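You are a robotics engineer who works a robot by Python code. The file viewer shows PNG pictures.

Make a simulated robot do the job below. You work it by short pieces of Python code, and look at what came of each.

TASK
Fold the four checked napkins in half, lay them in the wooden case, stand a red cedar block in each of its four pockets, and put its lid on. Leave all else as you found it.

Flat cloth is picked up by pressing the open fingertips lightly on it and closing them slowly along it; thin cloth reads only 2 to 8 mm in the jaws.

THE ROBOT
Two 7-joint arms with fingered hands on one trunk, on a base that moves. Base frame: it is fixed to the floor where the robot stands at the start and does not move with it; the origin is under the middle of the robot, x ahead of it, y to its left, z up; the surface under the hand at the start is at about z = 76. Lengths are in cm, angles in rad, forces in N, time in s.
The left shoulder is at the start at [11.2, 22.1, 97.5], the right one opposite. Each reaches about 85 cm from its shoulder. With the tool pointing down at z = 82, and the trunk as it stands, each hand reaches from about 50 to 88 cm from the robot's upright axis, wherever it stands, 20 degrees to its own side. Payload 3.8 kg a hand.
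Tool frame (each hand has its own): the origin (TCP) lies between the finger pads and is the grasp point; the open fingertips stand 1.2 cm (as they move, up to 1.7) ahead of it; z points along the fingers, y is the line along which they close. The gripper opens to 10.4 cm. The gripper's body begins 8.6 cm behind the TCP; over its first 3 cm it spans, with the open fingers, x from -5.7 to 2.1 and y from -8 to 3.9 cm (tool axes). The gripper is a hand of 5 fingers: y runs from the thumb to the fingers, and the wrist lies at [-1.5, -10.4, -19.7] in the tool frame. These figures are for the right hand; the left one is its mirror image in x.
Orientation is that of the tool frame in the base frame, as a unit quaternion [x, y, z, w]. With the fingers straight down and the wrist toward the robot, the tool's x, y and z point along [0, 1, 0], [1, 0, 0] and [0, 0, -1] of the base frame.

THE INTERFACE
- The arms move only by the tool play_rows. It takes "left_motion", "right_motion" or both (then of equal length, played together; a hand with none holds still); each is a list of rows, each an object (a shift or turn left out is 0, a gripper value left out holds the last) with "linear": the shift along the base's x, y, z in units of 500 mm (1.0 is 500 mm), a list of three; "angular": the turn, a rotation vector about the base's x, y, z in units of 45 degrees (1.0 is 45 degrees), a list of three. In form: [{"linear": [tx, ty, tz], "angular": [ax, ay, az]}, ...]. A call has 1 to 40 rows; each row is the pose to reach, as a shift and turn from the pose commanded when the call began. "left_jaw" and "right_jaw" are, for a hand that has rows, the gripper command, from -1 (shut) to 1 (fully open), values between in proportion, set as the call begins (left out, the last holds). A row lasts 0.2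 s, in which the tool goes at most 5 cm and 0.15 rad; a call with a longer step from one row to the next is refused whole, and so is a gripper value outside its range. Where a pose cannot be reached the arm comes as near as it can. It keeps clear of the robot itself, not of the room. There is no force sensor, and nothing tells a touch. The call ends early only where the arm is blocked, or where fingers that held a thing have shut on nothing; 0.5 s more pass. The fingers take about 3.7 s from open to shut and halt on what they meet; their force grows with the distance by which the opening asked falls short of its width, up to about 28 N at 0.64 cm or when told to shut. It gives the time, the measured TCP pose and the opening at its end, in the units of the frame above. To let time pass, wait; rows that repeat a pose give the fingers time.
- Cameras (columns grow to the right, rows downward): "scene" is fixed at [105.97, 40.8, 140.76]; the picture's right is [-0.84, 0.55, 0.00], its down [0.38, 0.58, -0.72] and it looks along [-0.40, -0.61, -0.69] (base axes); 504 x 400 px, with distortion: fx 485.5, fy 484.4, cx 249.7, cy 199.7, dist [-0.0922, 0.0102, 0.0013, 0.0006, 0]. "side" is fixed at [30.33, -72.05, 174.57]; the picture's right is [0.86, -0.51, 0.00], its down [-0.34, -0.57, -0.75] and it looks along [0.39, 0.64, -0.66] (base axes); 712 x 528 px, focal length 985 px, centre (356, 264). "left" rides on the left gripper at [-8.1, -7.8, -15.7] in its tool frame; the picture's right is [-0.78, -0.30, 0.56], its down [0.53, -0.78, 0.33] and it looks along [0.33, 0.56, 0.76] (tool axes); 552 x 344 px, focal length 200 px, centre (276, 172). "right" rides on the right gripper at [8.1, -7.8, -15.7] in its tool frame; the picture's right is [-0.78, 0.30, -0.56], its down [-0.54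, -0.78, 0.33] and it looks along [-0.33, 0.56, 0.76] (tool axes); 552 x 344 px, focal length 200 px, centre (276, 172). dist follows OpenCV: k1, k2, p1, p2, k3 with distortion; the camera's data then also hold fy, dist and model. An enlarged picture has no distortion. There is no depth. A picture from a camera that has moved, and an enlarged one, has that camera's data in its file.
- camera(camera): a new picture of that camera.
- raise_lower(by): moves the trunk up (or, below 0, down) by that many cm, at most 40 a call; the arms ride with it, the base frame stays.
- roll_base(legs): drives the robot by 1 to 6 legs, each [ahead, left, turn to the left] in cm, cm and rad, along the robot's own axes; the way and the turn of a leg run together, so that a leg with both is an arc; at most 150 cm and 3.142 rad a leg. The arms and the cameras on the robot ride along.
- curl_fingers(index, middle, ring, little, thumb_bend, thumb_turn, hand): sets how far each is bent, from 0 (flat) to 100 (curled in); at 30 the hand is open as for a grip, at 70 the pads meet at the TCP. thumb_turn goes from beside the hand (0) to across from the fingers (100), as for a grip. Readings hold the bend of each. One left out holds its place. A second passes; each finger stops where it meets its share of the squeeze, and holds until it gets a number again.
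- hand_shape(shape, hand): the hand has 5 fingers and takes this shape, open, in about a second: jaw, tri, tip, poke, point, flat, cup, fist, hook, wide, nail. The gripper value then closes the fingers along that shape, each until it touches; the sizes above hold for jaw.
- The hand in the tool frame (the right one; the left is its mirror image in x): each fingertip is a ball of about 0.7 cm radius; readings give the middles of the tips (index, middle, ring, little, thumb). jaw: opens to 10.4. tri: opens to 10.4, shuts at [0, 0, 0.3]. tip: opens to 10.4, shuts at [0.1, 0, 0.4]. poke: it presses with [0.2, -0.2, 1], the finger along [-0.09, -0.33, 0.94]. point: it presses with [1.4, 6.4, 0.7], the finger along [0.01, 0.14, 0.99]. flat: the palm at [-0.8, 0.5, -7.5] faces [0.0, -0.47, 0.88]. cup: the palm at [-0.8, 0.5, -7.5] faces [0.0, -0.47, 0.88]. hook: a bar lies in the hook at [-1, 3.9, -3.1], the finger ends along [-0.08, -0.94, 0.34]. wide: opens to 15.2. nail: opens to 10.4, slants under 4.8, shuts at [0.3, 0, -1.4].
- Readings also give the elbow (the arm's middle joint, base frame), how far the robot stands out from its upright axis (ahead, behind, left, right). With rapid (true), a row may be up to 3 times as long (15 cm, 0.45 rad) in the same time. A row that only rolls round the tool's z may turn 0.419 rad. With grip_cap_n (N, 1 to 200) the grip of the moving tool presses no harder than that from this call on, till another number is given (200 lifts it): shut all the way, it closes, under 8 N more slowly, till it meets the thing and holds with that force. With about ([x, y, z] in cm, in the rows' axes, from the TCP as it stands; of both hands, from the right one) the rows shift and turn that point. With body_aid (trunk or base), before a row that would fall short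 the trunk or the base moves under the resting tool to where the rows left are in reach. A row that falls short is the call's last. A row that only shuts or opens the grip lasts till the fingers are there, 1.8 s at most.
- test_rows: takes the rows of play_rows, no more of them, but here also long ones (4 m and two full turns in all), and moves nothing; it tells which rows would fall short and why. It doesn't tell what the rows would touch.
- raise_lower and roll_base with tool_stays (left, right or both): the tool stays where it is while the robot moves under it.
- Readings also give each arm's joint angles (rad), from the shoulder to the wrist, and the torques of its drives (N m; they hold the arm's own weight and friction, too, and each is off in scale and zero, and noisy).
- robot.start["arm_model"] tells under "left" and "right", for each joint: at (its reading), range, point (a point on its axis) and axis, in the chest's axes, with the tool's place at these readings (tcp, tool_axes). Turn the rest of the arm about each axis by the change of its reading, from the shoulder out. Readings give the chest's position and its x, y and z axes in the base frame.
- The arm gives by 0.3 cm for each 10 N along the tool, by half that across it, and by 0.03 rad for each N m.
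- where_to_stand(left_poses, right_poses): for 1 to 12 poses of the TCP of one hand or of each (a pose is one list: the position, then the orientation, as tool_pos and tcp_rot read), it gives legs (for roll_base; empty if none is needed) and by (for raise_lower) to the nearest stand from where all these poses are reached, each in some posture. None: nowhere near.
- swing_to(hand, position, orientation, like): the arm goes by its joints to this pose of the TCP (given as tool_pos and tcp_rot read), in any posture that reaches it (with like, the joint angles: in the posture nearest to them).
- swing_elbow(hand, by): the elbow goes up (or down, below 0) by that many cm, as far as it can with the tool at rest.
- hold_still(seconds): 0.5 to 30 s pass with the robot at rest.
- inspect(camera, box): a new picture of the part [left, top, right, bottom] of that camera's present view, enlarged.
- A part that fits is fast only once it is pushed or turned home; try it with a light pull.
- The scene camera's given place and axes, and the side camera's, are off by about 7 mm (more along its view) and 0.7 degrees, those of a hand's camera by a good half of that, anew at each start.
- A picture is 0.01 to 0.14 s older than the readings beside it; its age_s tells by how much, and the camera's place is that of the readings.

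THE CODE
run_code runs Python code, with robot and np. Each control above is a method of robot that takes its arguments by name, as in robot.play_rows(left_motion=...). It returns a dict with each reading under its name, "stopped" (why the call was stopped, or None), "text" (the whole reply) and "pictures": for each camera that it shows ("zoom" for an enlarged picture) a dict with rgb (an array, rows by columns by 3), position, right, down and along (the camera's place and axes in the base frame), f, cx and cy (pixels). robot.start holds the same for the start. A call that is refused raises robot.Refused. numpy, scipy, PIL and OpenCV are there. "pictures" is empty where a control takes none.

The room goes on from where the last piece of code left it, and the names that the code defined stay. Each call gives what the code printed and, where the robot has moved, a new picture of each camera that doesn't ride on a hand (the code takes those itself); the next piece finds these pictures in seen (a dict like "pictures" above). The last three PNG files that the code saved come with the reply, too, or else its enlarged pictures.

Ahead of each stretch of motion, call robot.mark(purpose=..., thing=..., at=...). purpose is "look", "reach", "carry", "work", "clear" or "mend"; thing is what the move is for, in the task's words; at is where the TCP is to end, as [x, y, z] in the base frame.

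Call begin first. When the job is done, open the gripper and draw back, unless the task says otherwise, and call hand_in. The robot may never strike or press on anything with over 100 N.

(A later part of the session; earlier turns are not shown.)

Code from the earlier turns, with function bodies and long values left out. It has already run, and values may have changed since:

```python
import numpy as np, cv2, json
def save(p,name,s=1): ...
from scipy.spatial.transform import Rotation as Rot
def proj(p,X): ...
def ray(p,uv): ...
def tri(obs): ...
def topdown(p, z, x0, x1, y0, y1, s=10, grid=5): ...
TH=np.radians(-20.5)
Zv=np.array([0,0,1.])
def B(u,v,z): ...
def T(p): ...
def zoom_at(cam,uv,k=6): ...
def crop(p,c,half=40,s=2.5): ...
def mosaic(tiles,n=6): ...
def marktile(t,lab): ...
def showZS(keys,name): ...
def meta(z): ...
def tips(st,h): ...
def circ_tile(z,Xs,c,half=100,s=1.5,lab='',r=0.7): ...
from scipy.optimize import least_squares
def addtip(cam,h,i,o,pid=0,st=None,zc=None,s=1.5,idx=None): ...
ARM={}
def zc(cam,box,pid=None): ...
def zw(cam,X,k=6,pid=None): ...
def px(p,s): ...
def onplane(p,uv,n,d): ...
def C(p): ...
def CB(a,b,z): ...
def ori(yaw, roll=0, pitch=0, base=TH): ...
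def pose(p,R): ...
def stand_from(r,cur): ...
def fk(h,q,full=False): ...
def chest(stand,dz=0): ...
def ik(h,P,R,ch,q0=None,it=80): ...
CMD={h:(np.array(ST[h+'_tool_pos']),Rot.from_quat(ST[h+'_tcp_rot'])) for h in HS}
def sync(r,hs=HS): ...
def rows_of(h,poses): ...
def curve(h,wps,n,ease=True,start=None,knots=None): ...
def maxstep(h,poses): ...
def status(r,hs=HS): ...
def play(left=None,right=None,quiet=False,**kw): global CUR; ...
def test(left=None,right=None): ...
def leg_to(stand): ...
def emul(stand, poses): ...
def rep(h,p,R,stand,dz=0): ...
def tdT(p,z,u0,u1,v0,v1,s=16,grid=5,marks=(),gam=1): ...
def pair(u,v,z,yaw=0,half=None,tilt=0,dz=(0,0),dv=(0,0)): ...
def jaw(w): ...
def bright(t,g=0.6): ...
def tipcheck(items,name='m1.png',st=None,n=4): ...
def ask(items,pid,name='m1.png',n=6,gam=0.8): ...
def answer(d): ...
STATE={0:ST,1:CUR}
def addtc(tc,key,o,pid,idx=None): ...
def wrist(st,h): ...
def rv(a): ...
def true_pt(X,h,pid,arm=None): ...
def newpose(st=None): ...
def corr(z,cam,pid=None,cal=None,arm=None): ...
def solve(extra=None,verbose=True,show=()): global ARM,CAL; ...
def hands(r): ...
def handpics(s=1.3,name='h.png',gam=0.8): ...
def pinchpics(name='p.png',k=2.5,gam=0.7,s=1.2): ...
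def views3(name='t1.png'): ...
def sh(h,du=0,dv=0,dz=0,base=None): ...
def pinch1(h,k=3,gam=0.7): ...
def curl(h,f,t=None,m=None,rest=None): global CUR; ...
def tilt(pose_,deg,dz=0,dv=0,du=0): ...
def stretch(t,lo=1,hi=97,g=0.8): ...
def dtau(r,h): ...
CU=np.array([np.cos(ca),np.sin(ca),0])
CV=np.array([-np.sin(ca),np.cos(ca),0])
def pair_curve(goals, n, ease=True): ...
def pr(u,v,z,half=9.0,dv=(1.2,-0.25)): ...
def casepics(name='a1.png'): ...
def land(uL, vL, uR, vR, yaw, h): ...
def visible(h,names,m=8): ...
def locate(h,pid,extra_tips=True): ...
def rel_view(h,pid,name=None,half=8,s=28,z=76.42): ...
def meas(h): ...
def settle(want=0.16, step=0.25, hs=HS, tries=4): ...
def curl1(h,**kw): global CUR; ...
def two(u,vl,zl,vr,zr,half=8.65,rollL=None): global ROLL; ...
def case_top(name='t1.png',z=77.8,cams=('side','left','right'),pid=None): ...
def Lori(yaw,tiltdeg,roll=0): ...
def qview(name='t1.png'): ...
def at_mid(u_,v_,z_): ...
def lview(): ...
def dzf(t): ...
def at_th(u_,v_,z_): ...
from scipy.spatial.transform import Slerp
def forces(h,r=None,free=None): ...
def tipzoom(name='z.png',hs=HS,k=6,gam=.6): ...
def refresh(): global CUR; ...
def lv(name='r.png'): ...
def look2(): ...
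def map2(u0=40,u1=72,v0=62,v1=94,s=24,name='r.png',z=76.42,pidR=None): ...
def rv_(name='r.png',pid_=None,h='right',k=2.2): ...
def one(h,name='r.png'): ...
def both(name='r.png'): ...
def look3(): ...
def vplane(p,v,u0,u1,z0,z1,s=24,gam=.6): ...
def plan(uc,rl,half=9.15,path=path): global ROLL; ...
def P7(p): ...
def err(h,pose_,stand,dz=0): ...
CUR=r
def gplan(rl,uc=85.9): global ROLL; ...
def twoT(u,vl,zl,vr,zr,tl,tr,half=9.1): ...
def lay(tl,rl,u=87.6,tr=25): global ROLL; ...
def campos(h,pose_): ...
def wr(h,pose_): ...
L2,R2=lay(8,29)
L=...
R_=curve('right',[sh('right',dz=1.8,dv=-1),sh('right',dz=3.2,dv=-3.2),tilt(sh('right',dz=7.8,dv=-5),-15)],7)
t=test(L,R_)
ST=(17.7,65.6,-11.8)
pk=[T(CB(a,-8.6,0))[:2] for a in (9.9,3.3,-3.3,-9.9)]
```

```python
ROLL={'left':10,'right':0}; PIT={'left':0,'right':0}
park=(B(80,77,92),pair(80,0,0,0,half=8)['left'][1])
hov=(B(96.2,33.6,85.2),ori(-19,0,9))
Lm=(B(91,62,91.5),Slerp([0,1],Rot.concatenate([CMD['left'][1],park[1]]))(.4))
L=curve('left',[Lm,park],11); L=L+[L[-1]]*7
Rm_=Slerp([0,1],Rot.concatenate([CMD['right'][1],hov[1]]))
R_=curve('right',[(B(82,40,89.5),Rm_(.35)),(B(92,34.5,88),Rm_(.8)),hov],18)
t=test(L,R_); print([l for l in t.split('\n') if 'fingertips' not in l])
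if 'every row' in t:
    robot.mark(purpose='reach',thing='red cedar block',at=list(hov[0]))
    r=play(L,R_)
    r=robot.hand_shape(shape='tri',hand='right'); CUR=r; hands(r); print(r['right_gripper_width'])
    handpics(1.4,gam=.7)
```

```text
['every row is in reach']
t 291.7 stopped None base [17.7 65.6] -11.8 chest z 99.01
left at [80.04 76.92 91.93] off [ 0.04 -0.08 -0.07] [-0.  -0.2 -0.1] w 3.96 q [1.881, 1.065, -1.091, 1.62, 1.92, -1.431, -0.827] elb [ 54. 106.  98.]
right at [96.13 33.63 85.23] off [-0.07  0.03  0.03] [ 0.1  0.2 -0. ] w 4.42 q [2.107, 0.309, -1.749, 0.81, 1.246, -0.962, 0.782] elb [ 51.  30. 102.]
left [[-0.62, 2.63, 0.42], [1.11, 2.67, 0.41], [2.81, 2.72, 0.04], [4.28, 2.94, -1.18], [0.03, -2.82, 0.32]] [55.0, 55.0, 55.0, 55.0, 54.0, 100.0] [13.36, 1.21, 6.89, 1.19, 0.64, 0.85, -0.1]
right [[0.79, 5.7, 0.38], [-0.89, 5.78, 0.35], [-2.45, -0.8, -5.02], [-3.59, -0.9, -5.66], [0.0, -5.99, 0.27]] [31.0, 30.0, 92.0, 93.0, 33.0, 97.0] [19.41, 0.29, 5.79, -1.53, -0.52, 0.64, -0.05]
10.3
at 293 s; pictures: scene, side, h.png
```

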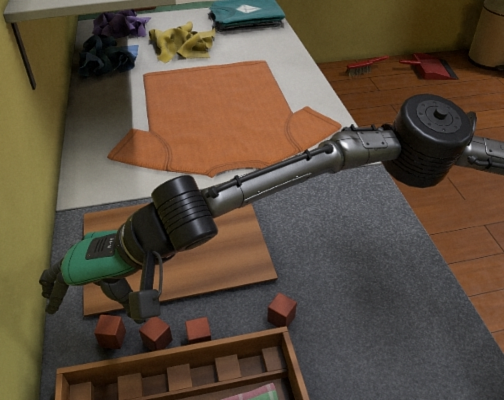

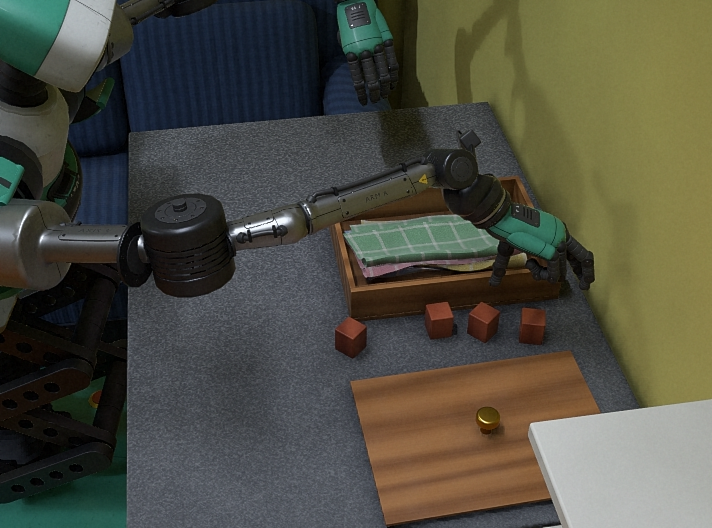

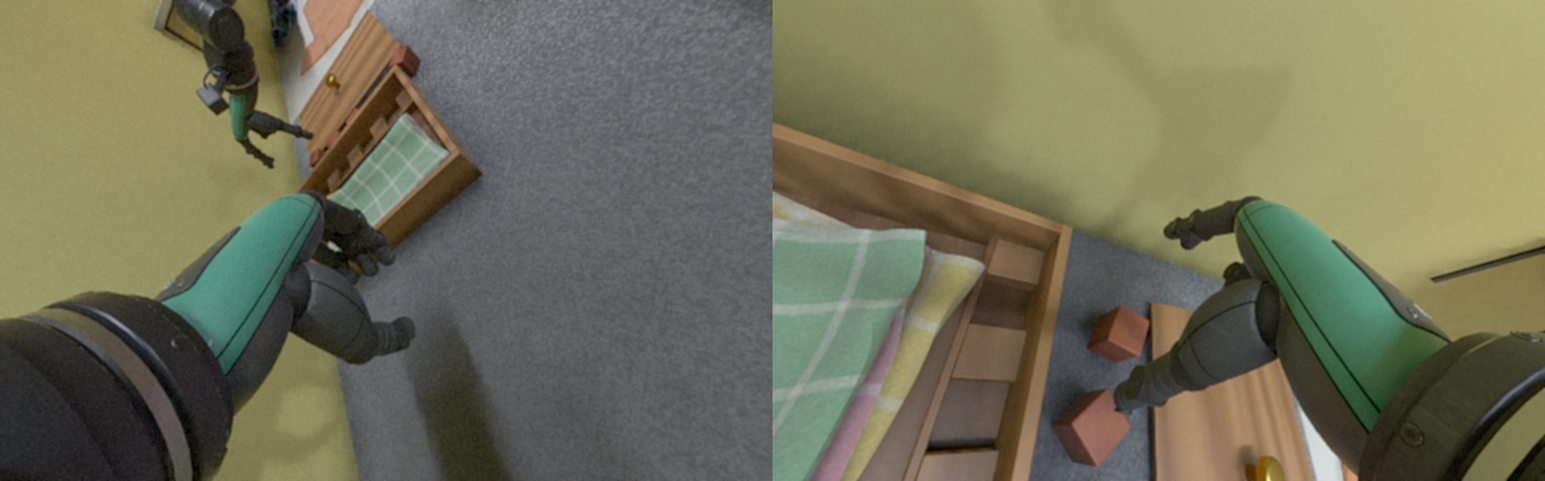

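```python
from scipy.ndimage import map_coordinates, gaussian_filter
def box_edges(c,R,d,cam_pos=None,inset=0.0,skip_bottom=False):
    # visible edges of a box (centre c, axes R as columns, half sizes d), seen from cam_pos; bevel rounds them off
    E=[]
    for ax in range(3):
        o=[i for i in range(3) if i!=ax]
        for s1 in(-1,1):
            for s2 in(-1,1):
                m=c+s1*d[o[0]]*R[:,o[0]]+s2*d[o[1]]*R[:,o[1]]
                v1=(cam_pos-m)@R[:,o[0]]*s1>0; v2=(cam_pos-m)@R[:,o[1]]*s2>0
                if v1 or v2: E.append((ax,s1,s2,v1!=v2))
    return E
def edge_pts(c,R,d,e,ts,inset=0.0):
    ax,s1,s2,_=e; o=[i for i in range(3) if i!=ax]
    m=c+s1*(d[o[0]]-inset)*R[:,o[0]]+s2*(d[o[1]]-inset)*R[:,o[1]]
    return m+np.outer(ts*d[ax],R[:,ax])
def lab(p):
    if '_lab' not in p:
        im=np.asarray(p['rgb']).astype(np.float32)/255
        L_=cv2.cvtColor(im,cv2.COLOR_RGB2LAB); L_[...,1:]*=1.5
        p['_lab']=np.stack([gaussian_filter(L_[...,i],1.3) for i in range(3)],-1)
    return p['_lab']
def snap(p,P,rng,minG=0.5):
    # P: points along one 3D edge; returns picture points on the strongest nearby edge, normals and strength
    uv=proj(p,P); t=uv[-1]-uv[0]; t/=np.linalg.norm(t)+1e-9; n=np.array([-t[1],t[0]])
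    s=np.arange(-rng,rng+.01,.5); Q=uv[:,None]+s[None,:,None]*n; L_=lab(p); H,W=L_.shape[:2]
    ok=(Q[...,0].min(1)>1)&(Q[...,0].max(1)<W-2)&(Q[...,1].min(1)>1)&(Q[...,1].max(1)<H-2)
    prof=np.stack([map_coordinates(L_[...,i],[Q[...,1],Q[...,0]],order=1,mode='nearest') for i in range(3)],-1)
    g=np.linalg.norm(np.gradient(prof,.5,axis=1),axis=-1); w=g*np.exp(-0.5*(s/(rng*.8))**2)
    k=w.argmax(1); G=g[np.arange(len(k)),k]; off=[]
    for i,kk in enumerate(k):
        a,b=max(kk-4,0),min(kk+5,len(s)); ww=np.clip(g[i,a:b]-.6*G[i],0,None); off.append((s[a:b]*ww).sum()/(ww.sum()+1e-9))
    off=np.array(off); ok&=(G>minG)&(np.abs(off)<rng-.6)
    return uv+off[:,None]*n,n,ok
BD=np.array([1.6,1.6,2.0])
def blockR(yaw): return Rot.from_euler('z',TH+np.radians(yaw)).as_matrix()
def fit_block(pics,c,R,sig=(1,1,.05,.005,.005,.5),rngs=(14,8,4),d=BD,inset=.05,skip=None,free_size=False,verbose=True):
    c0,R0=np.array(c,float),np.array(R); x=np.zeros(8); ts=np.linspace(-.75,.75,9)
    def mod(x): return c0+B(*x[:3]),Rot.from_rotvec(B(*x[3:6])).as_matrix()@R0,d+np.array([x[6],x[6],x[7]])
    for rg in rngs:
        c_,R_,d_=mod(x); M=[]
        for i,p in enumerate(pics):
            for e in box_edges(c_,R_,d_,np.asarray(p['position'])):
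                P=edge_pts(c_,R_,d_,e,ts,inset); q,n,ok=snap(p,P,rg)
                if skip is not None: ok&=~skip(i,P,e)
                if ok.any(): M.append((p,e,ts[ok],q[ok],n,1. if e[3] else .5))
        def res(x):
            c_,R_,d_=mod(x); r=[w*((proj(p,edge_pts(c_,R_,d_,e,t_,inset))-q)@n)/1.2 for p,e,t_,q,n,w in M]
            return np.r_[np.concatenate(r),x[:6]/np.array(sig),x[6:]/(0.1 if free_size else 1e-4)]
        s=least_squares(res,x,loss='soft_l1',x_scale=[1,1,1,.3,.3,.3,1,1]); x=s.x
    c_,R_,d_=mod(x); e=np.degrees(Rot.from_matrix(Rot.from_euler('z',-TH).as_matrix()@R_).as_euler('xyz'))
    if verbose: print('block',np.round(T(c_),2),'rpy',np.round(e,1),'half',np.round(d_,2),'n',len(s.fun)-8,'med',round(np.median(np.abs(s.fun[:-8]))*1.2,2))
    return c_,R_
def draw_box(im,p,c,R,d=BD,col=(0,255,255),k=1):
    for e in box_edges(c,R,d,np.asarray(p['position'])):
        uv=(proj(p,edge_pts(c,R,d,e,np.array([-1,1.])))+.5)*k-.5
        cv2.line(im,tuple(np.round(uv[0]*16).astype(int)),tuple(np.round(uv[1]*16).astype(int)),col,1,cv2.LINE_AA,4)
def tile(p,boxes=(),segs=(),X=None,half=130,k=1.5,gam=.7):
    im=cv2.resize(bright(np.asarray(p['rgb']),gam),None,fx=k,fy=k,interpolation=cv2.INTER_CUBIC)
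    for b in boxes: draw_box(im,p,*b,k=k)
    for a,b in segs:
        uv=(proj(p,np.array([a,b]))+.5)*k-.5; cv2.line(im,tuple(np.round(uv[0]*16).astype(int)),tuple(np.round(uv[1]*16).astype(int)),(0,255,0),1,cv2.LINE_AA,4)
    if X is None: return im
    c=np.round(proj(p,X)*k).astype(int); h=int(half*k); im=np.pad(im,((h,h),(h,h),(0,0))); c=np.clip(c,0,[im.shape[1]-2*h,im.shape[0]-2*h])
    return im[c[1]:c[1]+2*h,c[0]:c[0]+2*h]
BL={}; tl=[]
for nm,(u_,v_,y_) in {'b4':(95.96,33.87,-18.5),'b3':(89.52,35.8,40.5),'b2':(83.5,37.22,1.3),'b1':(70.4,36.1,42)}.items():
    c=B(u_,v_,78.15); ps=[zw('side',c,6),zw('scene',c,6)]; print(nm,end=' ')
    fit_block(ps,c,blockR(y_),sig=(1,1,.3,.002,.002,.5),free_size=True); print(nm,end=' ')
    BL[nm]=fit_block(ps,c,blockR(y_),sig=(1,1,.03,.002,.002,.5)); tl+=[tile(p,[BL[nm]],X=BL[nm][0],half=130,k=1.5) for p in ps]
save(np.vstack([np.hstack(tl[0::2]),np.hstack(tl[1::2])]),'b.png')
```

```text
b4 block [95.94 33.83 78.17] rpy [  0.    0.1 -18.3] half [1.62 1.62 1.95] n 162 med 0.45
b4 block [95.94 33.83 78.16] rpy [  0.    0.1 -17.9] half [1.6 1.6 2. ] n 162 med 0.68
b3 block [89.52 35.75 78.16] rpy [ 0.1 -0.1 40.8] half [1.6  1.6  1.99] n 153 med 0.45
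b3 block [89.52 35.76 78.16] rpy [ 0.1 -0.1 40.8] half [1.6 1.6 2. ] n 154 med 0.44
b2 block [83.49 37.14 78.19] rpy [-0.1  0.1  0.1] half [1.63 1.63 1.91] n 130 med 0.58
b2 block [83.5  37.17 78.15] rpy [ 0.1 -0.2  1.6] half [1.6 1.6 2. ] n 137 med 0.87
b1 block [70.84 36.05 78.15] rpy [ 0.1 -0.1 43.1] half [1.61 1.61 1.97] n 153 med 0.67
b1 block [70.85 36.06 78.15] rpy [ 0.1  0.  42.9] half [1.6 1.6 2. ] n 154 med 0.55
at 293 s; pictures: b.png
```

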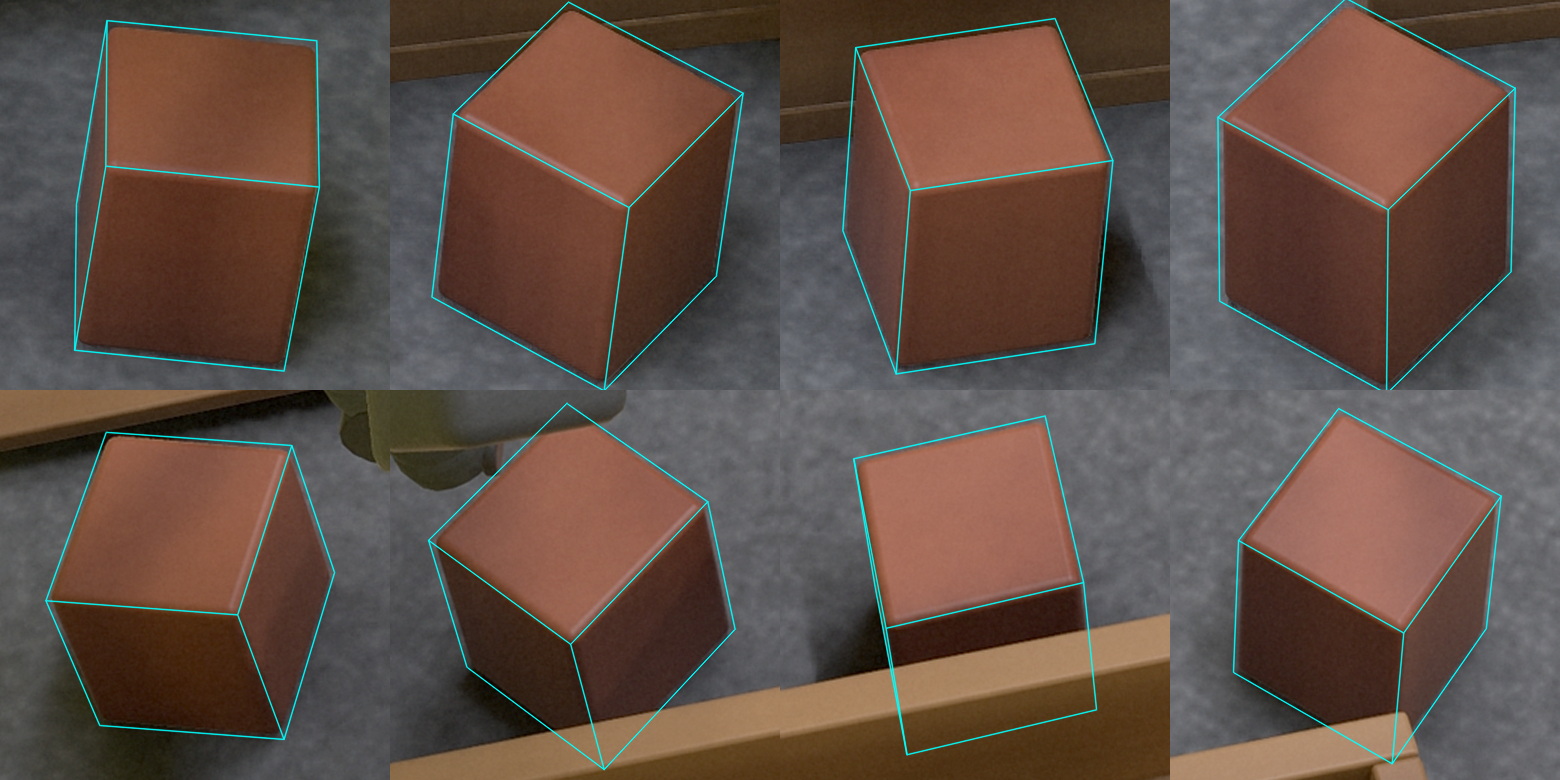

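```python
GEO=dict(zs=78.65,zd=78.65,bd=-6.8,bd2=-6.0,pw=1.8,pa=3.3,zr=82.14,A=15.3,Bo=11.2,t=0.8,zf=77.05)
def case_segs(g=None,dc=(0,0,0)):
    g=g or GEO; S={}; A,Bo,t,zr=g['A'],g['Bo'],g['t'],g['zr']
    c,s=np.cos(dc[2]),np.sin(dc[2]); P=lambda a,b,z: CB(a*c-b*s+dc[0],a*s+b*c+dc[1],z)
    for nm,a_,b_ in(('o',A,Bo),('i',A-t,Bo-t)):
        S[nm+'R']=(P(-a_,-b_,zr),P(a_,-b_,zr)); S[nm+'L']=(P(-a_,b_,zr),P(a_,b_,zr)); S[nm+'N']=(P(-a_,-b_,zr),P(-a_,b_,zr)); S[nm+'F']=(P(a_,-b_,zr),P(a_,b_,zr))
    for i,m in enumerate((-3,-1,1,3)):
        for sg,nm in((-1,'n'),(1,'f')):
            a_=m*g['pa']+sg*g['pw']; S[f'p{i+1}{nm}']=(P(a_,-Bo+t,g['zs']),P(a_,g['bd'],g['zs']))
    S['d1']=(P(-A+t,g['bd'],g['zd']),P(A-t,g['bd'],g['zd'])); S['d2']=(P(-A+t,g['bd2'],g['zd']),P(A-t,g['bd2'],g['zd']))
    return S
pid=newpose()
def rzooms(pts,k=3,h='right'):
    b=robot.camera(camera=h)['pictures'][h]; return [zoom_at(h,proj(corr(b,h),X),k) for X in pts]
raw=rzooms([CB(11.5,-9,80),CB(3,-9,79),B(93,34.5,78.5)],3.2)
sc=[zw('scene',CB(a,-9,79.5),5) for a in(9,-9)]
S=case_segs(); bx=[BL['b4'],BL['b3']]
save(np.hstack([tile(corr(z,'right'),bx,S.values(),k=1.0) for z in raw]),'r.png')
save(np.hstack([tile(z,[],S.values(),k=1.5) for z in sc]),'s.png')
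```

```text
at 293 s; pictures: r.png, s.png
```

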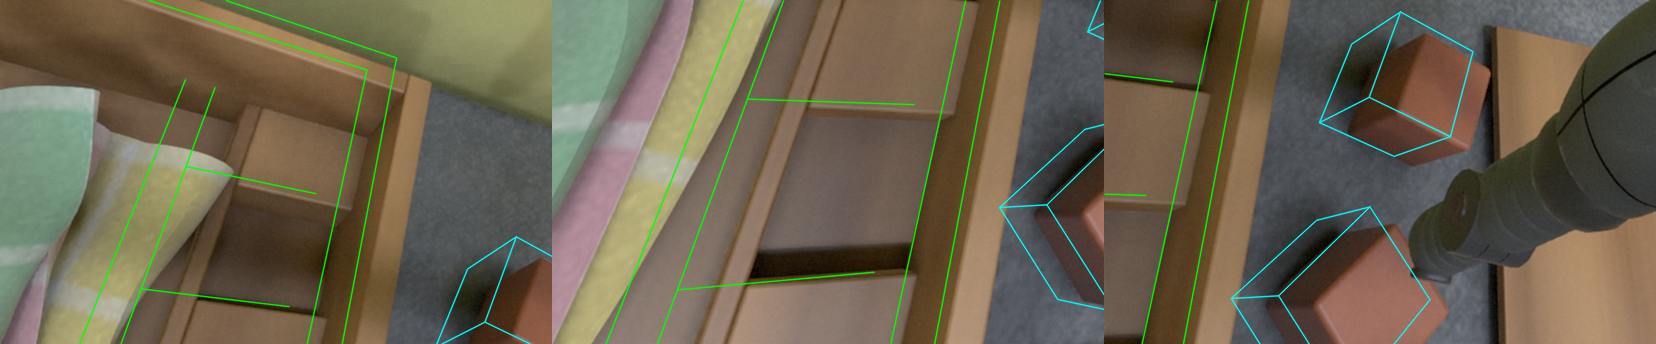

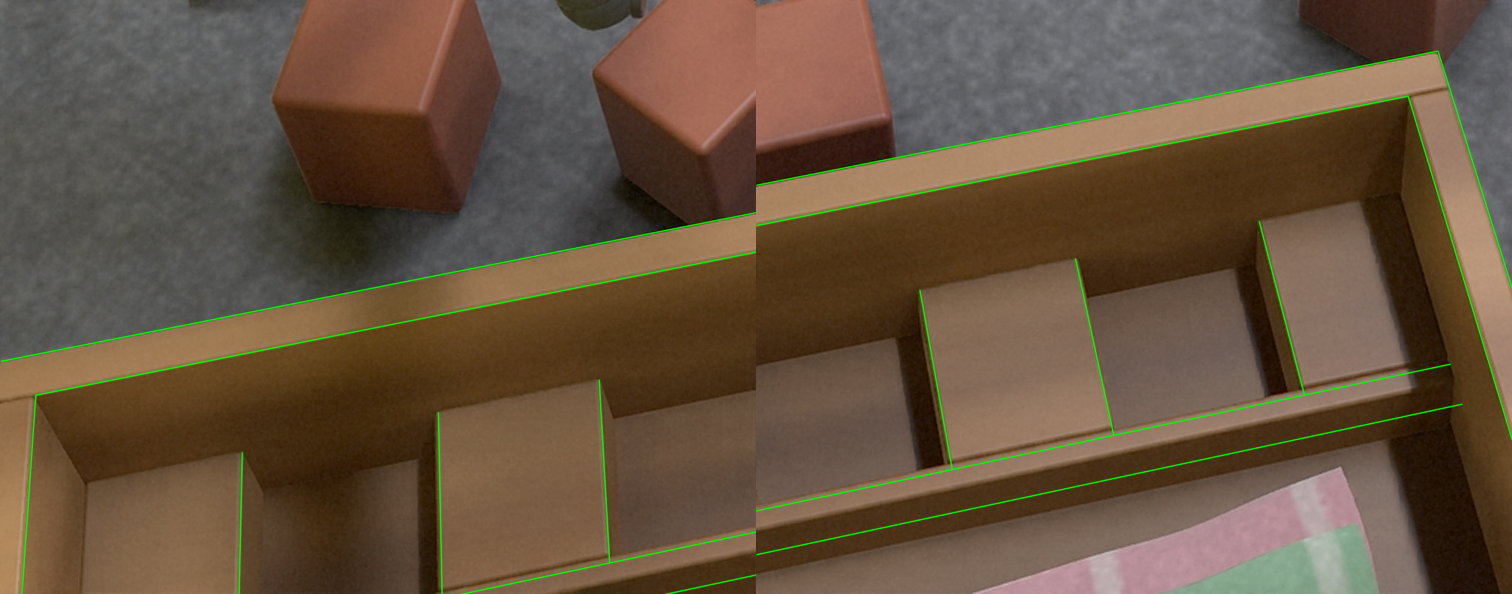

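```python
def near_hand(p,P,st,h,rad=1.5):
    # points whose sight line passes close to the hand's own digits or body
    R=Rot.from_quat(st[h+'_tcp_rot']); o=np.array(st[h+'_tool_pos']); tp=np.array(st[h+'_fingertips']); sx=1 if h=='right' else -1
    caps=[(tp[4],np.array([0,(tp[4][1]-5.5)/2-.5,-4.5]),1.1),(np.array([0,(tp[4][1]-5.5)/2-.5,-4.5]),np.array([0,-5,-10.]),1.9),(np.array([-1.5*sx,0,-9.]),np.array([-1.5*sx,-10,-19.]),4.3)]
    for i in range(4): caps+=[(tp[i],np.array([tp[i][0],tp[i][1]/2+3,-4.]),1.0),(np.array([tp[i][0],tp[i][1]/2+3,-4.]),np.array([tp[i][0],2,-9.]),1.2)]
    cp=np.asarray(p['position']); out=np.zeros(len(P),bool); D=P-cp; Ln=np.linalg.norm(D,axis=1); D=D/Ln[:,None]
    for a,b,r_ in caps:
        for t in np.linspace(0,1,7):
            X=true_pt(o+R.apply(a+(b-a)*t),h,st.get('_pid'))-cp; s=D@X
            out|=(np.linalg.norm(X-s[:,None]*D,axis=1)<r_+.15)&(s<Ln+.5)
    return out
def hidden_by(p,P,boxes,m=.12):
    cp=np.asarray(p['position']); out=np.zeros(len(P),bool)
    for c,R,d in boxes:
        o=(cp-c)@R; D=(P-cp)@R
        with np.errstate(divide='ignore',invalid='ignore'): t1=(-(d+m)-o)/D; t2=((d+m)-o)/D
        lo=np.minimum(t1,t2).max(1); hi=np.maximum(t1,t2).min(1); out|=(lo<hi)&(lo<1-.5/np.linalg.norm(P-cp,axis=1))&(hi>0)
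    return out
CR=lambda: np.stack([CU,CV,Zv],1)
def walls(): return [(CB(0,s*10.8,79.15),CR(),np.array([15.3,.4,3.])) for s in(-1,1)]+[(CB(s*14.9,0,79.15),CR(),np.array([.4,11.2,3.])) for s in(-1,1)]
def pile(): return [(CB(.3,2.3,79),CR(),np.array([13.5,7.3,2.2]))]
def fit_hand(h,pid,raws,boxes=(),segs=('oR','iR','oF','iF','oN','iN','oL','iL','p1n','p1f','p2n','p2f','p3n','p3f','p4n','p4f'),x0=None,rngs=(16,9,5,4),occl=(),extra=(),prior=None,ps=(.5,.02)):
    x=np.zeros(6) if x0 is None else np.array(x0,float); S=case_segs(); st=dict(STATE[pid]); st['_pid']=pid; ts=np.linspace(-.75,.75,9); pr=np.zeros(6) if prior is None else prior
    for rg in rngs:
        ARM[h,pid]=x; M=[]
        for z in raws:
            p=corr(z,h,pid); p['_lab']=lab(z); L_=[]
            for a,b in [S[k] for k in segs]+list(extra):
                n_=max(6,int(np.linalg.norm(b-a)/.5)); L_.append((a+np.outer(np.linspace(.08,.92,n_),b-a),1.,None))
            for j,(c,R) in enumerate(boxes):
                for e in box_edges(c,R,BD,np.asarray(p['position'])): L_.append((edge_pts(c,R,BD,e,ts,.05),1. if e[3] else .5,j))
            for P,w,j in L_:
                front=((P-p['position'])@np.asarray(p['along']))>3; P=P[front]
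                if len(P)<3: continue
                q,n,ok=snap(p,P,rg,.8)
                oc=[(c,R,BD) for i,(c,R) in enumerate(boxes) if i!=j]+list(occl)+walls()+pile()
                ok&=~near_hand(p,P,st,h)&~hidden_by(p,P,oc,.05)
                if ok.any(): M.append((z,P[ok],q[ok],n,w))
        def res(x):
            arm={(h,pid):x}; cs={id(z):corr(z,h,pid,None,arm) for z in raws}
            return np.r_[np.concatenate([w*((proj(cs[id(z)],P)-q)@n)/2. for z,P,q,n,w in M]),(x[:3]-pr[:3])/ps[0],(x[3:]-pr[3:])/ps[1]]
        s=least_squares(res,x,loss='soft_l1',x_scale='jac'); x=s.x
    ARM[h,pid]=x; X=np.array(STATE[pid][h+'_tool_pos']); o=T(true_pt(X,h,pid)-X)
    print(h,'tcp off',np.round(o,2),'rot',np.round(np.degrees(T(x[3:])),2),'n',len(s.fun)-6,'med px',round(np.median(np.abs(s.fun[:-6]))*2,2)); return o
x0=np.r_[B(0.1,0.85,0),0,0,0]
o=fit_hand('right',pid,raw,[BL['b4'],BL['b3']],x0=x0)
save(np.hstack([tile(corr(z,'right',pid),bx,case_segs().values(),k=1.0) for z in raw]),'r.png')
```

```text
right tcp off [0.32 1.31 0.48] rot [-0.67  0.14  1.19] n 339 med px 0.53
at 293 s; pictures: r.png
```

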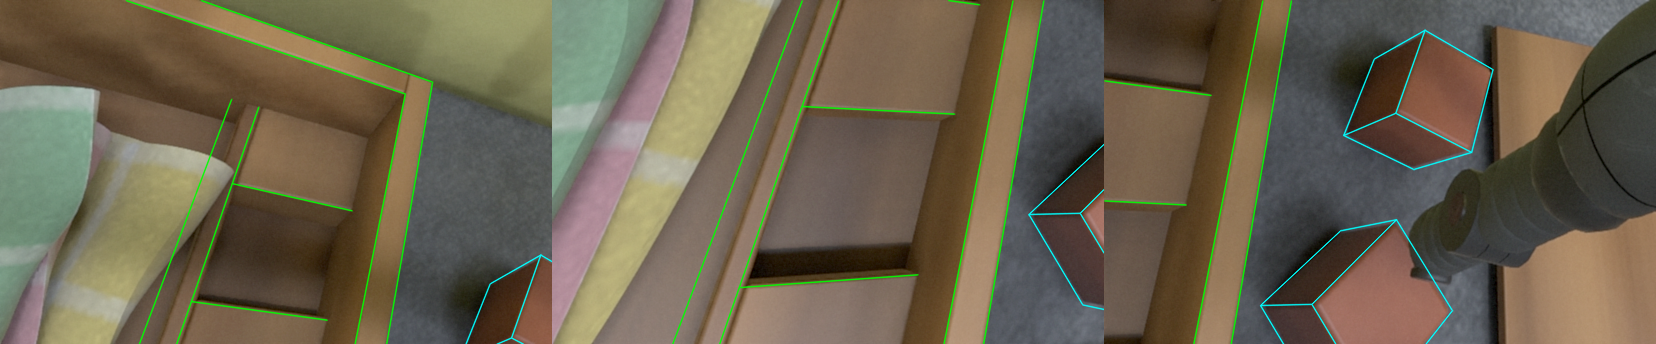

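```python
def tipsdraw(p,X,k=1.5,half=150,c=None,gam=.6):
    im=tile(p,k=k,gam=gam)
    for x in X:
        uv=(proj(p,x)+.5)*k-.5; rad=.75*p['f']/((x-p['position'])@np.asarray(p['along']))*k
        cv2.circle(im,tuple(np.round(uv*16).astype(int)),int(rad*16),(0,255,255),1,cv2.LINE_AA,4)
    return im
X=true_pt(tips(CUR,'right'),'right',pid); print(np.round(T(X),2))
c=X[[0,4]].mean(0)+2.5*Zv
a=tipsdraw(zw('side',c,5),X,1.2); b=tipsdraw(zw('scene',c,4.5),X,1.2*528/400)
save(np.hstack([a[:630],b[:630]]),'s.png')
```

```text
[[102.11  33.97  86.23]
 [101.67  32.34  86.29]
 [ 94.22  33.14  90.59]
 [ 93.68  32.12  91.22]
 [ 90.84  36.71  84.53]]
Traceback (most recent call last):
  File "code166", line 10, in <module>
    save(np.hstack([a[:630],b[:630]]),'s.png')
         ~~~~~~~~~^^^^^^^^^^^^^^^^^^^
ValueError: all the input array dimensions except for the concatenation axis must match exactly, but along dimension 0, the array at index 0 has size 630 and the array at index 1 has size 627
at 293 s; pictures: 1141_zoom.png, 1142_zoom.png
```

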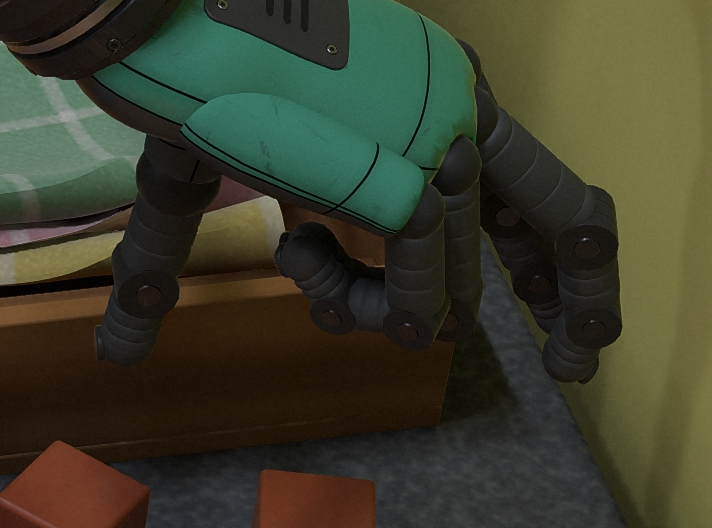

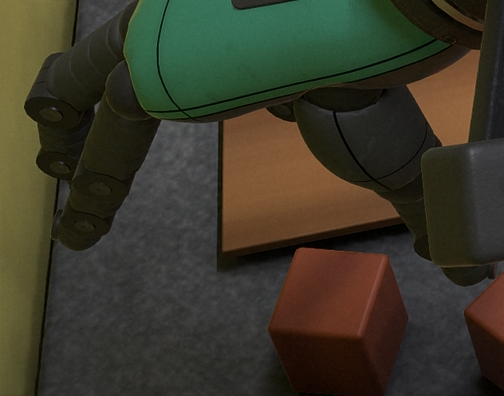

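```python
p=zw('side',c,5); a=tipsdraw(p,X,1.0); b=tipsdraw(zw('scene',c,4.5),X,1.32); save(np.hstack([a[:520],b[:520]]),'s.png',1.2)
def true_pose(h,pid,st=None):
    st=st or STATE[pid]; o=true_pt(np.array(st[h+'_tool_pos']),h,pid); return o,rv(ARM[h,pid][3:])@Rot.from_quat(st[h+'_tcp_rot']).as_matrix()
o,Rt=true_pose('right',pid)
def intool(uv,x):
    d=ray(p,np.array(uv,float)); cp=np.asarray(p['position']); a_=(cp-o)@Rt; d_=d@Rt; t=(x-a_[0])/d_[0]; return np.round(a_+t*d_,2)
for nm,uv,x in [('mid tip',(570,358),-.89),('mid DIP',(593,328),-1.7),('mid PIP',(587,248),-1.75),('mid MCP',(478,110),-1.),('idx DIP',(540,283),0),('idx PIP',(505,215),0),('ring PIP',(452,322),-3.3),('lit PIP',(407,328),-4.6),('lit DIP',(330,317),-4.4),('th IP',(148,296),-.95),('th tip',(126,342),0),('th MCP',(172,170),0)]: print(nm,intool(uv,x))
```

```text
mid tip [-0.89  5.79  0.32]
mid DIP [-1.7   6.34 -1.44]
mid PIP [-1.75  6.18 -4.24]
mid MCP [-1.    3.48 -8.35]
idx DIP [ 0.    5.05 -1.58]
idx PIP [ 0.    4.16 -3.98]
ring PIP [-3.3   2.69 -3.17]
lit PIP [-4.6   1.53 -4.15]
lit DIP [-4.4  -0.4  -4.42]
th IP [-0.95 -5.22 -2.33]
th tip [-0.   -5.96  0.12]
th MCP [-0.   -4.42 -5.88]
at 293 s; pictures: s.png
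```

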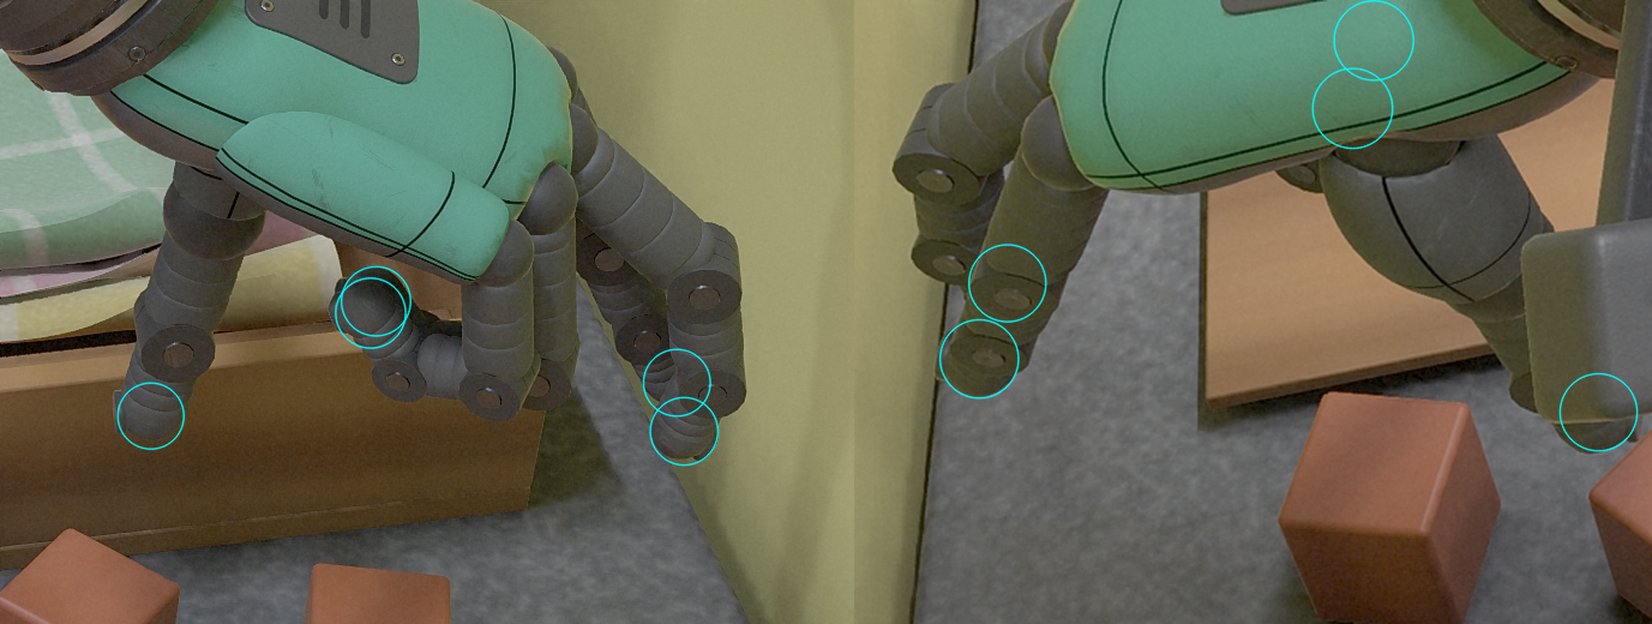

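```python
def to_told(p,R,pid,h='right'):
    X=np.array(STATE[pid][h+'_tool_pos']); off=true_pt(X,h,pid)-X
    return (np.asarray(p)-off,Rot.from_matrix(rv(ARM[h,pid][3:]).T)*R)
def grasp_pose(c,yaw,pitch,depth,side=0.4):
    R=ori(yaw,0,pitch); lat=R.apply([1,0,0]); mid=np.array([c[0],c[1],c[2]+2.0-depth])+side*lat
    return mid-R.apply([0,0,.35]),R
G=grasp_pose(BL['b4'][0],-18.1,11,1.0); Gt=to_told(*G,pid); print(T(G[0]),T(Gt[0]))
robot.mark(purpose='reach',thing='red cedar block',at=list(Gt[0]))
R_=curve('right',[(Gt[0]+3.3*Zv,Gt[1])],9)
r=play(None,R_,right_jaw=jaw(4.5)); hands(r)
def relocate(pts,boxes=(),k=3.2,name='r.png',prev=None,h='right',occl=(),show=(),rngs=(16,9,5,4),**kw):
    global pid
    prev=pid if prev is None else prev; pid=newpose(); x0=ARM[h,prev]; ARM[h,pid]=x0
    b=robot.camera(camera=h)['pictures'][h]; raws=[zoom_at(h,proj(corr(b,h,pid),X),k) for X in pts]
    o=fit_hand(h,pid,raws,boxes,x0=x0,prior=x0,ps=(.3,.01),occl=occl,rngs=rngs,**kw)
    X=true_pt(tips(CUR,h),h,pid); ims=[]
    for z in raws:
        p=corr(z,h,pid); im=tile(p,list(boxes)+list(show),[s for k_,s in case_segs().items() if k_!='d2'],k=1.0)
        for x in X[[0,1,4]]:
            uv=proj(p,x); rad=.75*p['f']/((x-p['position'])@np.asarray(p['along'])); cv2.circle(im,tuple(np.round(uv*16).astype(int)),int(rad*16),(255,255,0),1,cv2.LINE_AA,4)
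        ims.append(im)
    save(np.hstack(ims),name); return raws
raw=relocate([CB(11.5,-9,80),CB(4,-9,79),B(94.5,34.5,79.5)],[BL['b4'],BL['b3']])
print(np.round(T(true_pt(tips(CUR,'right'),'right',pid)),2).tolist())
```

```text
[96.004 34.228 79.501] [95.681 32.921 79.022]
t 294.9 stopped None base [17.7 65.6] -11.8 chest z 98.96
left at [79.96 76.94 91.97] off [-0.04 -0.06 -0.03] [-0.  -0.2 -0.1] w 3.96 q [1.881, 1.066, -1.091, 1.621, 1.92, -1.433, -0.826] elb [ 54. 106.  98.]
right at [95.58 32.87 82.31] off [-0.1  -0.06 -0.01] [-0.1  0.  -0.2] w 4.37 q [2.096, 0.379, -1.822, 0.934, 1.182, -0.888, 0.915] elb [ 50.  28. 101.]
left [[-0.62, 2.63, 0.42], [1.11, 2.67, 0.41], [2.81, 2.72, 0.04], [4.28, 2.94, -1.18], [0.03, -2.82, 0.32]] [55.0, 55.0, 55.0, 55.0, 54.0, 100.0] [13.32, 1.07, 6.94, 1.13, 0.64, 0.85, -0.09]
right [[0.92, 2.93, 0.44], [-0.93, 2.88, 0.37], [-2.52, -0.68, -5.52], [-3.65, -0.81, -6.29], [-0.04, -3.01, 0.37]] [53.0, 53.0, 95.0, 96.0, 54.0, 100.0] [18.9, -0.05, 6.36, -1.87, -0.54, 0.55, -0.08]
right tcp off [0.3  1.34 0.51] rot [-0.58 -0.18  1.38] n 297 med px 0.54
[[98.98, 34.15, 82.96], [98.35, 32.42, 83.02], [93.44, 32.34, 88.09], [92.82, 31.35, 88.82], [93.13, 35.06, 81.87]]
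at 295 s; pictures: scene, side, r.png
```

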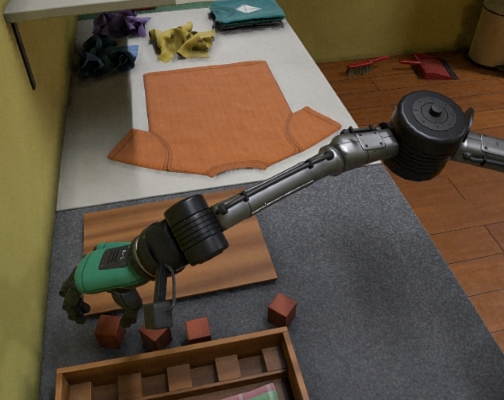

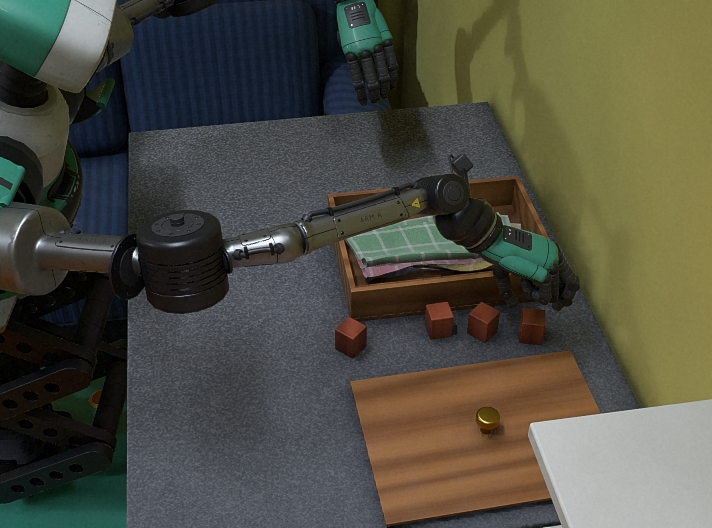

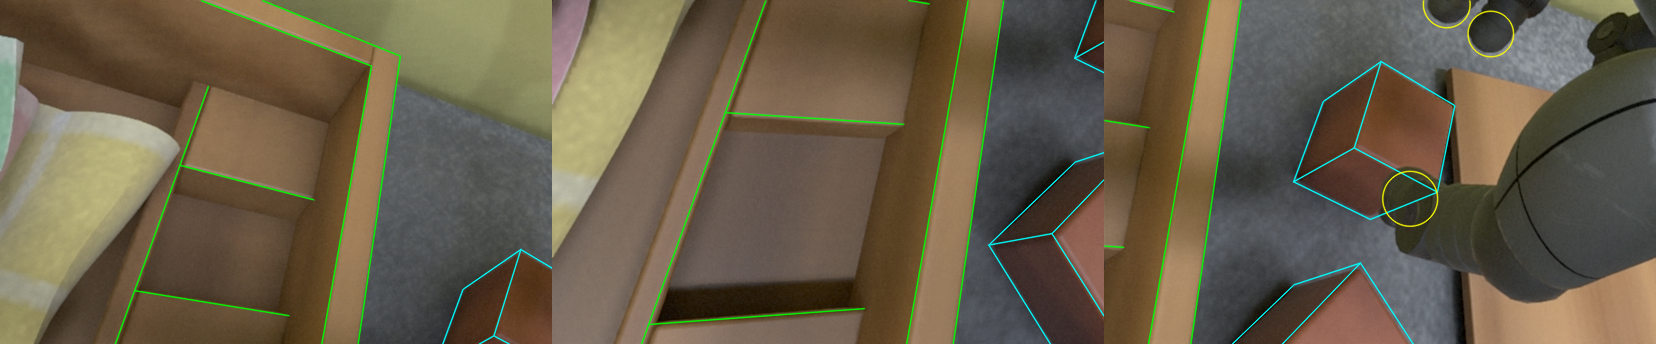

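```python
X=true_pt(tips(CUR,'right'),'right',pid); c=X[[0,4]].mean(0)+0.5*Zv
p=zw('side',c,6); o,Rt=true_pose('right',pid)
def toolplane(p,o,Rt,x,y0=-8,y1=8,z0=-8,z1=4,s=50,gam=.45):
    ys=y0+(np.arange(int((y1-y0)*s))+.5)/s; zs=z0+(np.arange(int((z1-z0)*s))+.5)/s
    Y,Z=np.meshgrid(ys,zs); P=o+np.stack([np.full_like(Y,x),Y,Z],-1)@Rt.T
    uv=proj(p,P).astype(np.float32); im=bright(cv2.remap(np.ascontiguousarray(p['rgb']).astype(np.uint8),uv[...,0],uv[...,1],cv2.INTER_CUBIC),gam); ov=im.copy()
    for y in range(y0,y1): cv2.line(ov,(int((y-y0)*s),0),(int((y-y0)*s),im.shape[0]),(255,0,0),1)
    for z in range(z0,z1): cv2.line(ov,(0,int((z-z0)*s)),(im.shape[1],int((z-z0)*s)),(255,0,0),1)
    im=cv2.addWeighted(im,.65,ov,.35,0)
    for y in range(y0,y1): cv2.putText(im,str(y),(int((y-y0)*s)+2,12),0,.4,(255,255,0),1)
    for z in range(z0,z1): cv2.putText(im,str(z),(2,int((z-z0)*s)-2),0,.4,(255,255,0),1)
    return im
save(np.hstack([toolplane(p,o,Rt,0.0),toolplane(p,o,Rt,-0.93)]),'s.png')
```

```text
at 295 s; pictures: s.png
```

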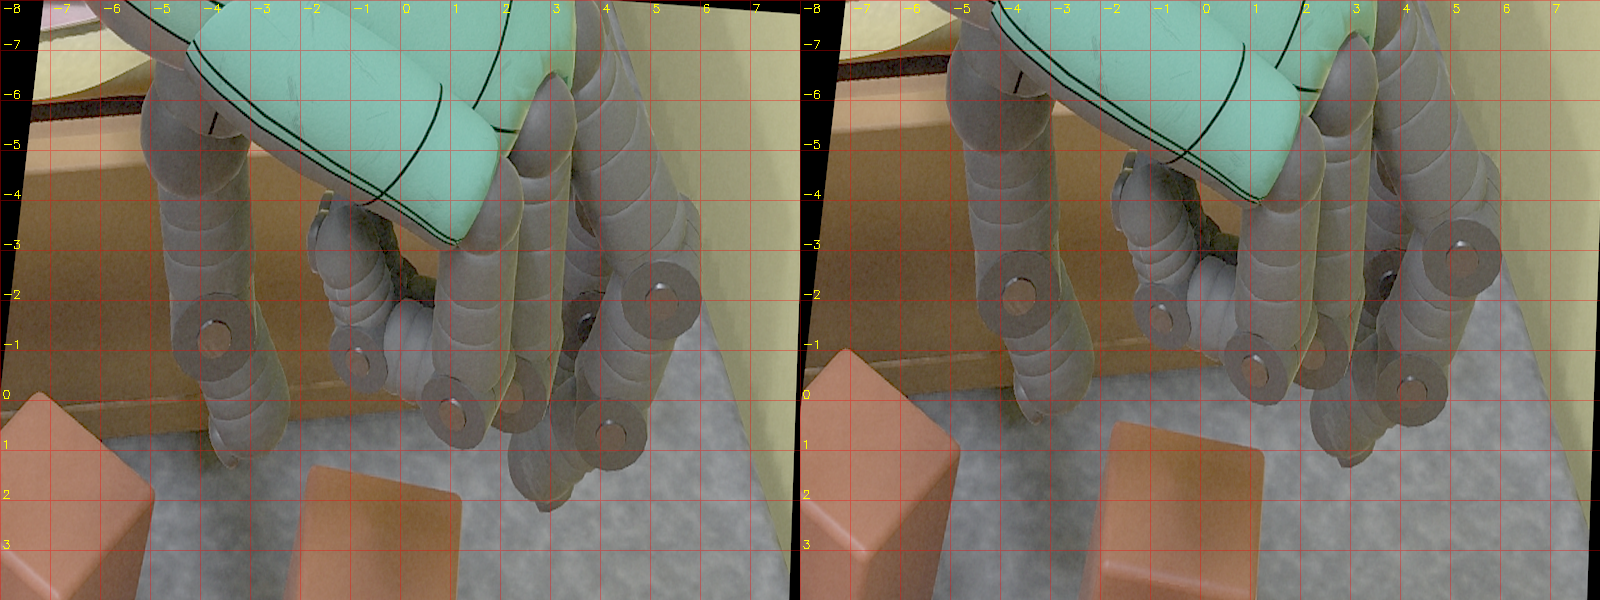

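```python
Gt=to_told(*grasp_pose(BL['b4'][0],-18.1,11,1.0),pid); Gt=(Gt[0]+B(.07,.04,0),Gt[1])
r=play(None,curve('right',[Gt],6),right_jaw=jaw(3.9)); hands(r); FREE=CUR
print(np.round(T(true_pt(tips(CUR,'right'),'right',pid)),2).tolist())
raw=relocate([CB(11.5,-9,80),CB(4,-9,79),B(95.5,34,79)],[BL['b4'],BL['b3']])
print(np.round(T(true_pt(tips(CUR,'right'),'right',pid)),2).tolist())
```

```text
t 296.6 stopped None base [17.7 65.6] -11.8 chest z 98.96
left at [79.96 76.93 91.96] off [-0.04 -0.07 -0.04] [-0.  -0.2 -0.1] w 3.96 q [1.881, 1.066, -1.091, 1.621, 1.92, -1.433, -0.826] elb [ 54. 106.  98.]
right at [95.72 32.81 78.99] off [-0.05 -0.12 -0.  ] [-0.1 -0.1 -0. ] w 3.93 q [2.042, 0.374, -1.829, 0.927, 1.133, -0.848, 0.953] elb [ 50.  28. 100.]
left [[-0.62, 2.63, 0.42], [1.11, 2.67, 0.41], [2.81, 2.72, 0.04], [4.28, 2.94, -1.18], [0.03, -2.82, 0.32]] [55.0, 55.0, 55.0, 55.0, 54.0, 100.0] [13.26, 1.16, 6.91, 1.16, 0.64, 0.83, -0.09]
right [[0.97, 2.6, 0.38], [-0.96, 2.68, 0.42], [-2.44, -0.73, -5.62], [-3.67, -0.81, -6.19], [0.03, -2.73, 0.28]] [55.0, 55.0, 95.0, 96.0, 54.0, 100.0] [18.87, 0.09, 6.16, -1.5, -0.57, 0.55, -0.02]
[[98.83, 34.22, 79.63], [98.31, 32.36, 79.6], [93.57, 32.36, 84.88], [93.01, 31.25, 85.42], [93.55, 34.96, 78.7]]
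right tcp off [0.44 1.28 0.39] rot [-0.89 -0.91  1.51] n 208 med px 0.82
[[98.95, 34.2, 79.55], [98.44, 32.34, 79.53], [93.63, 32.35, 84.74], [93.06, 31.25, 85.28], [93.68, 34.92, 78.55]]
at 297 s; pictures: scene, side, r.png
```

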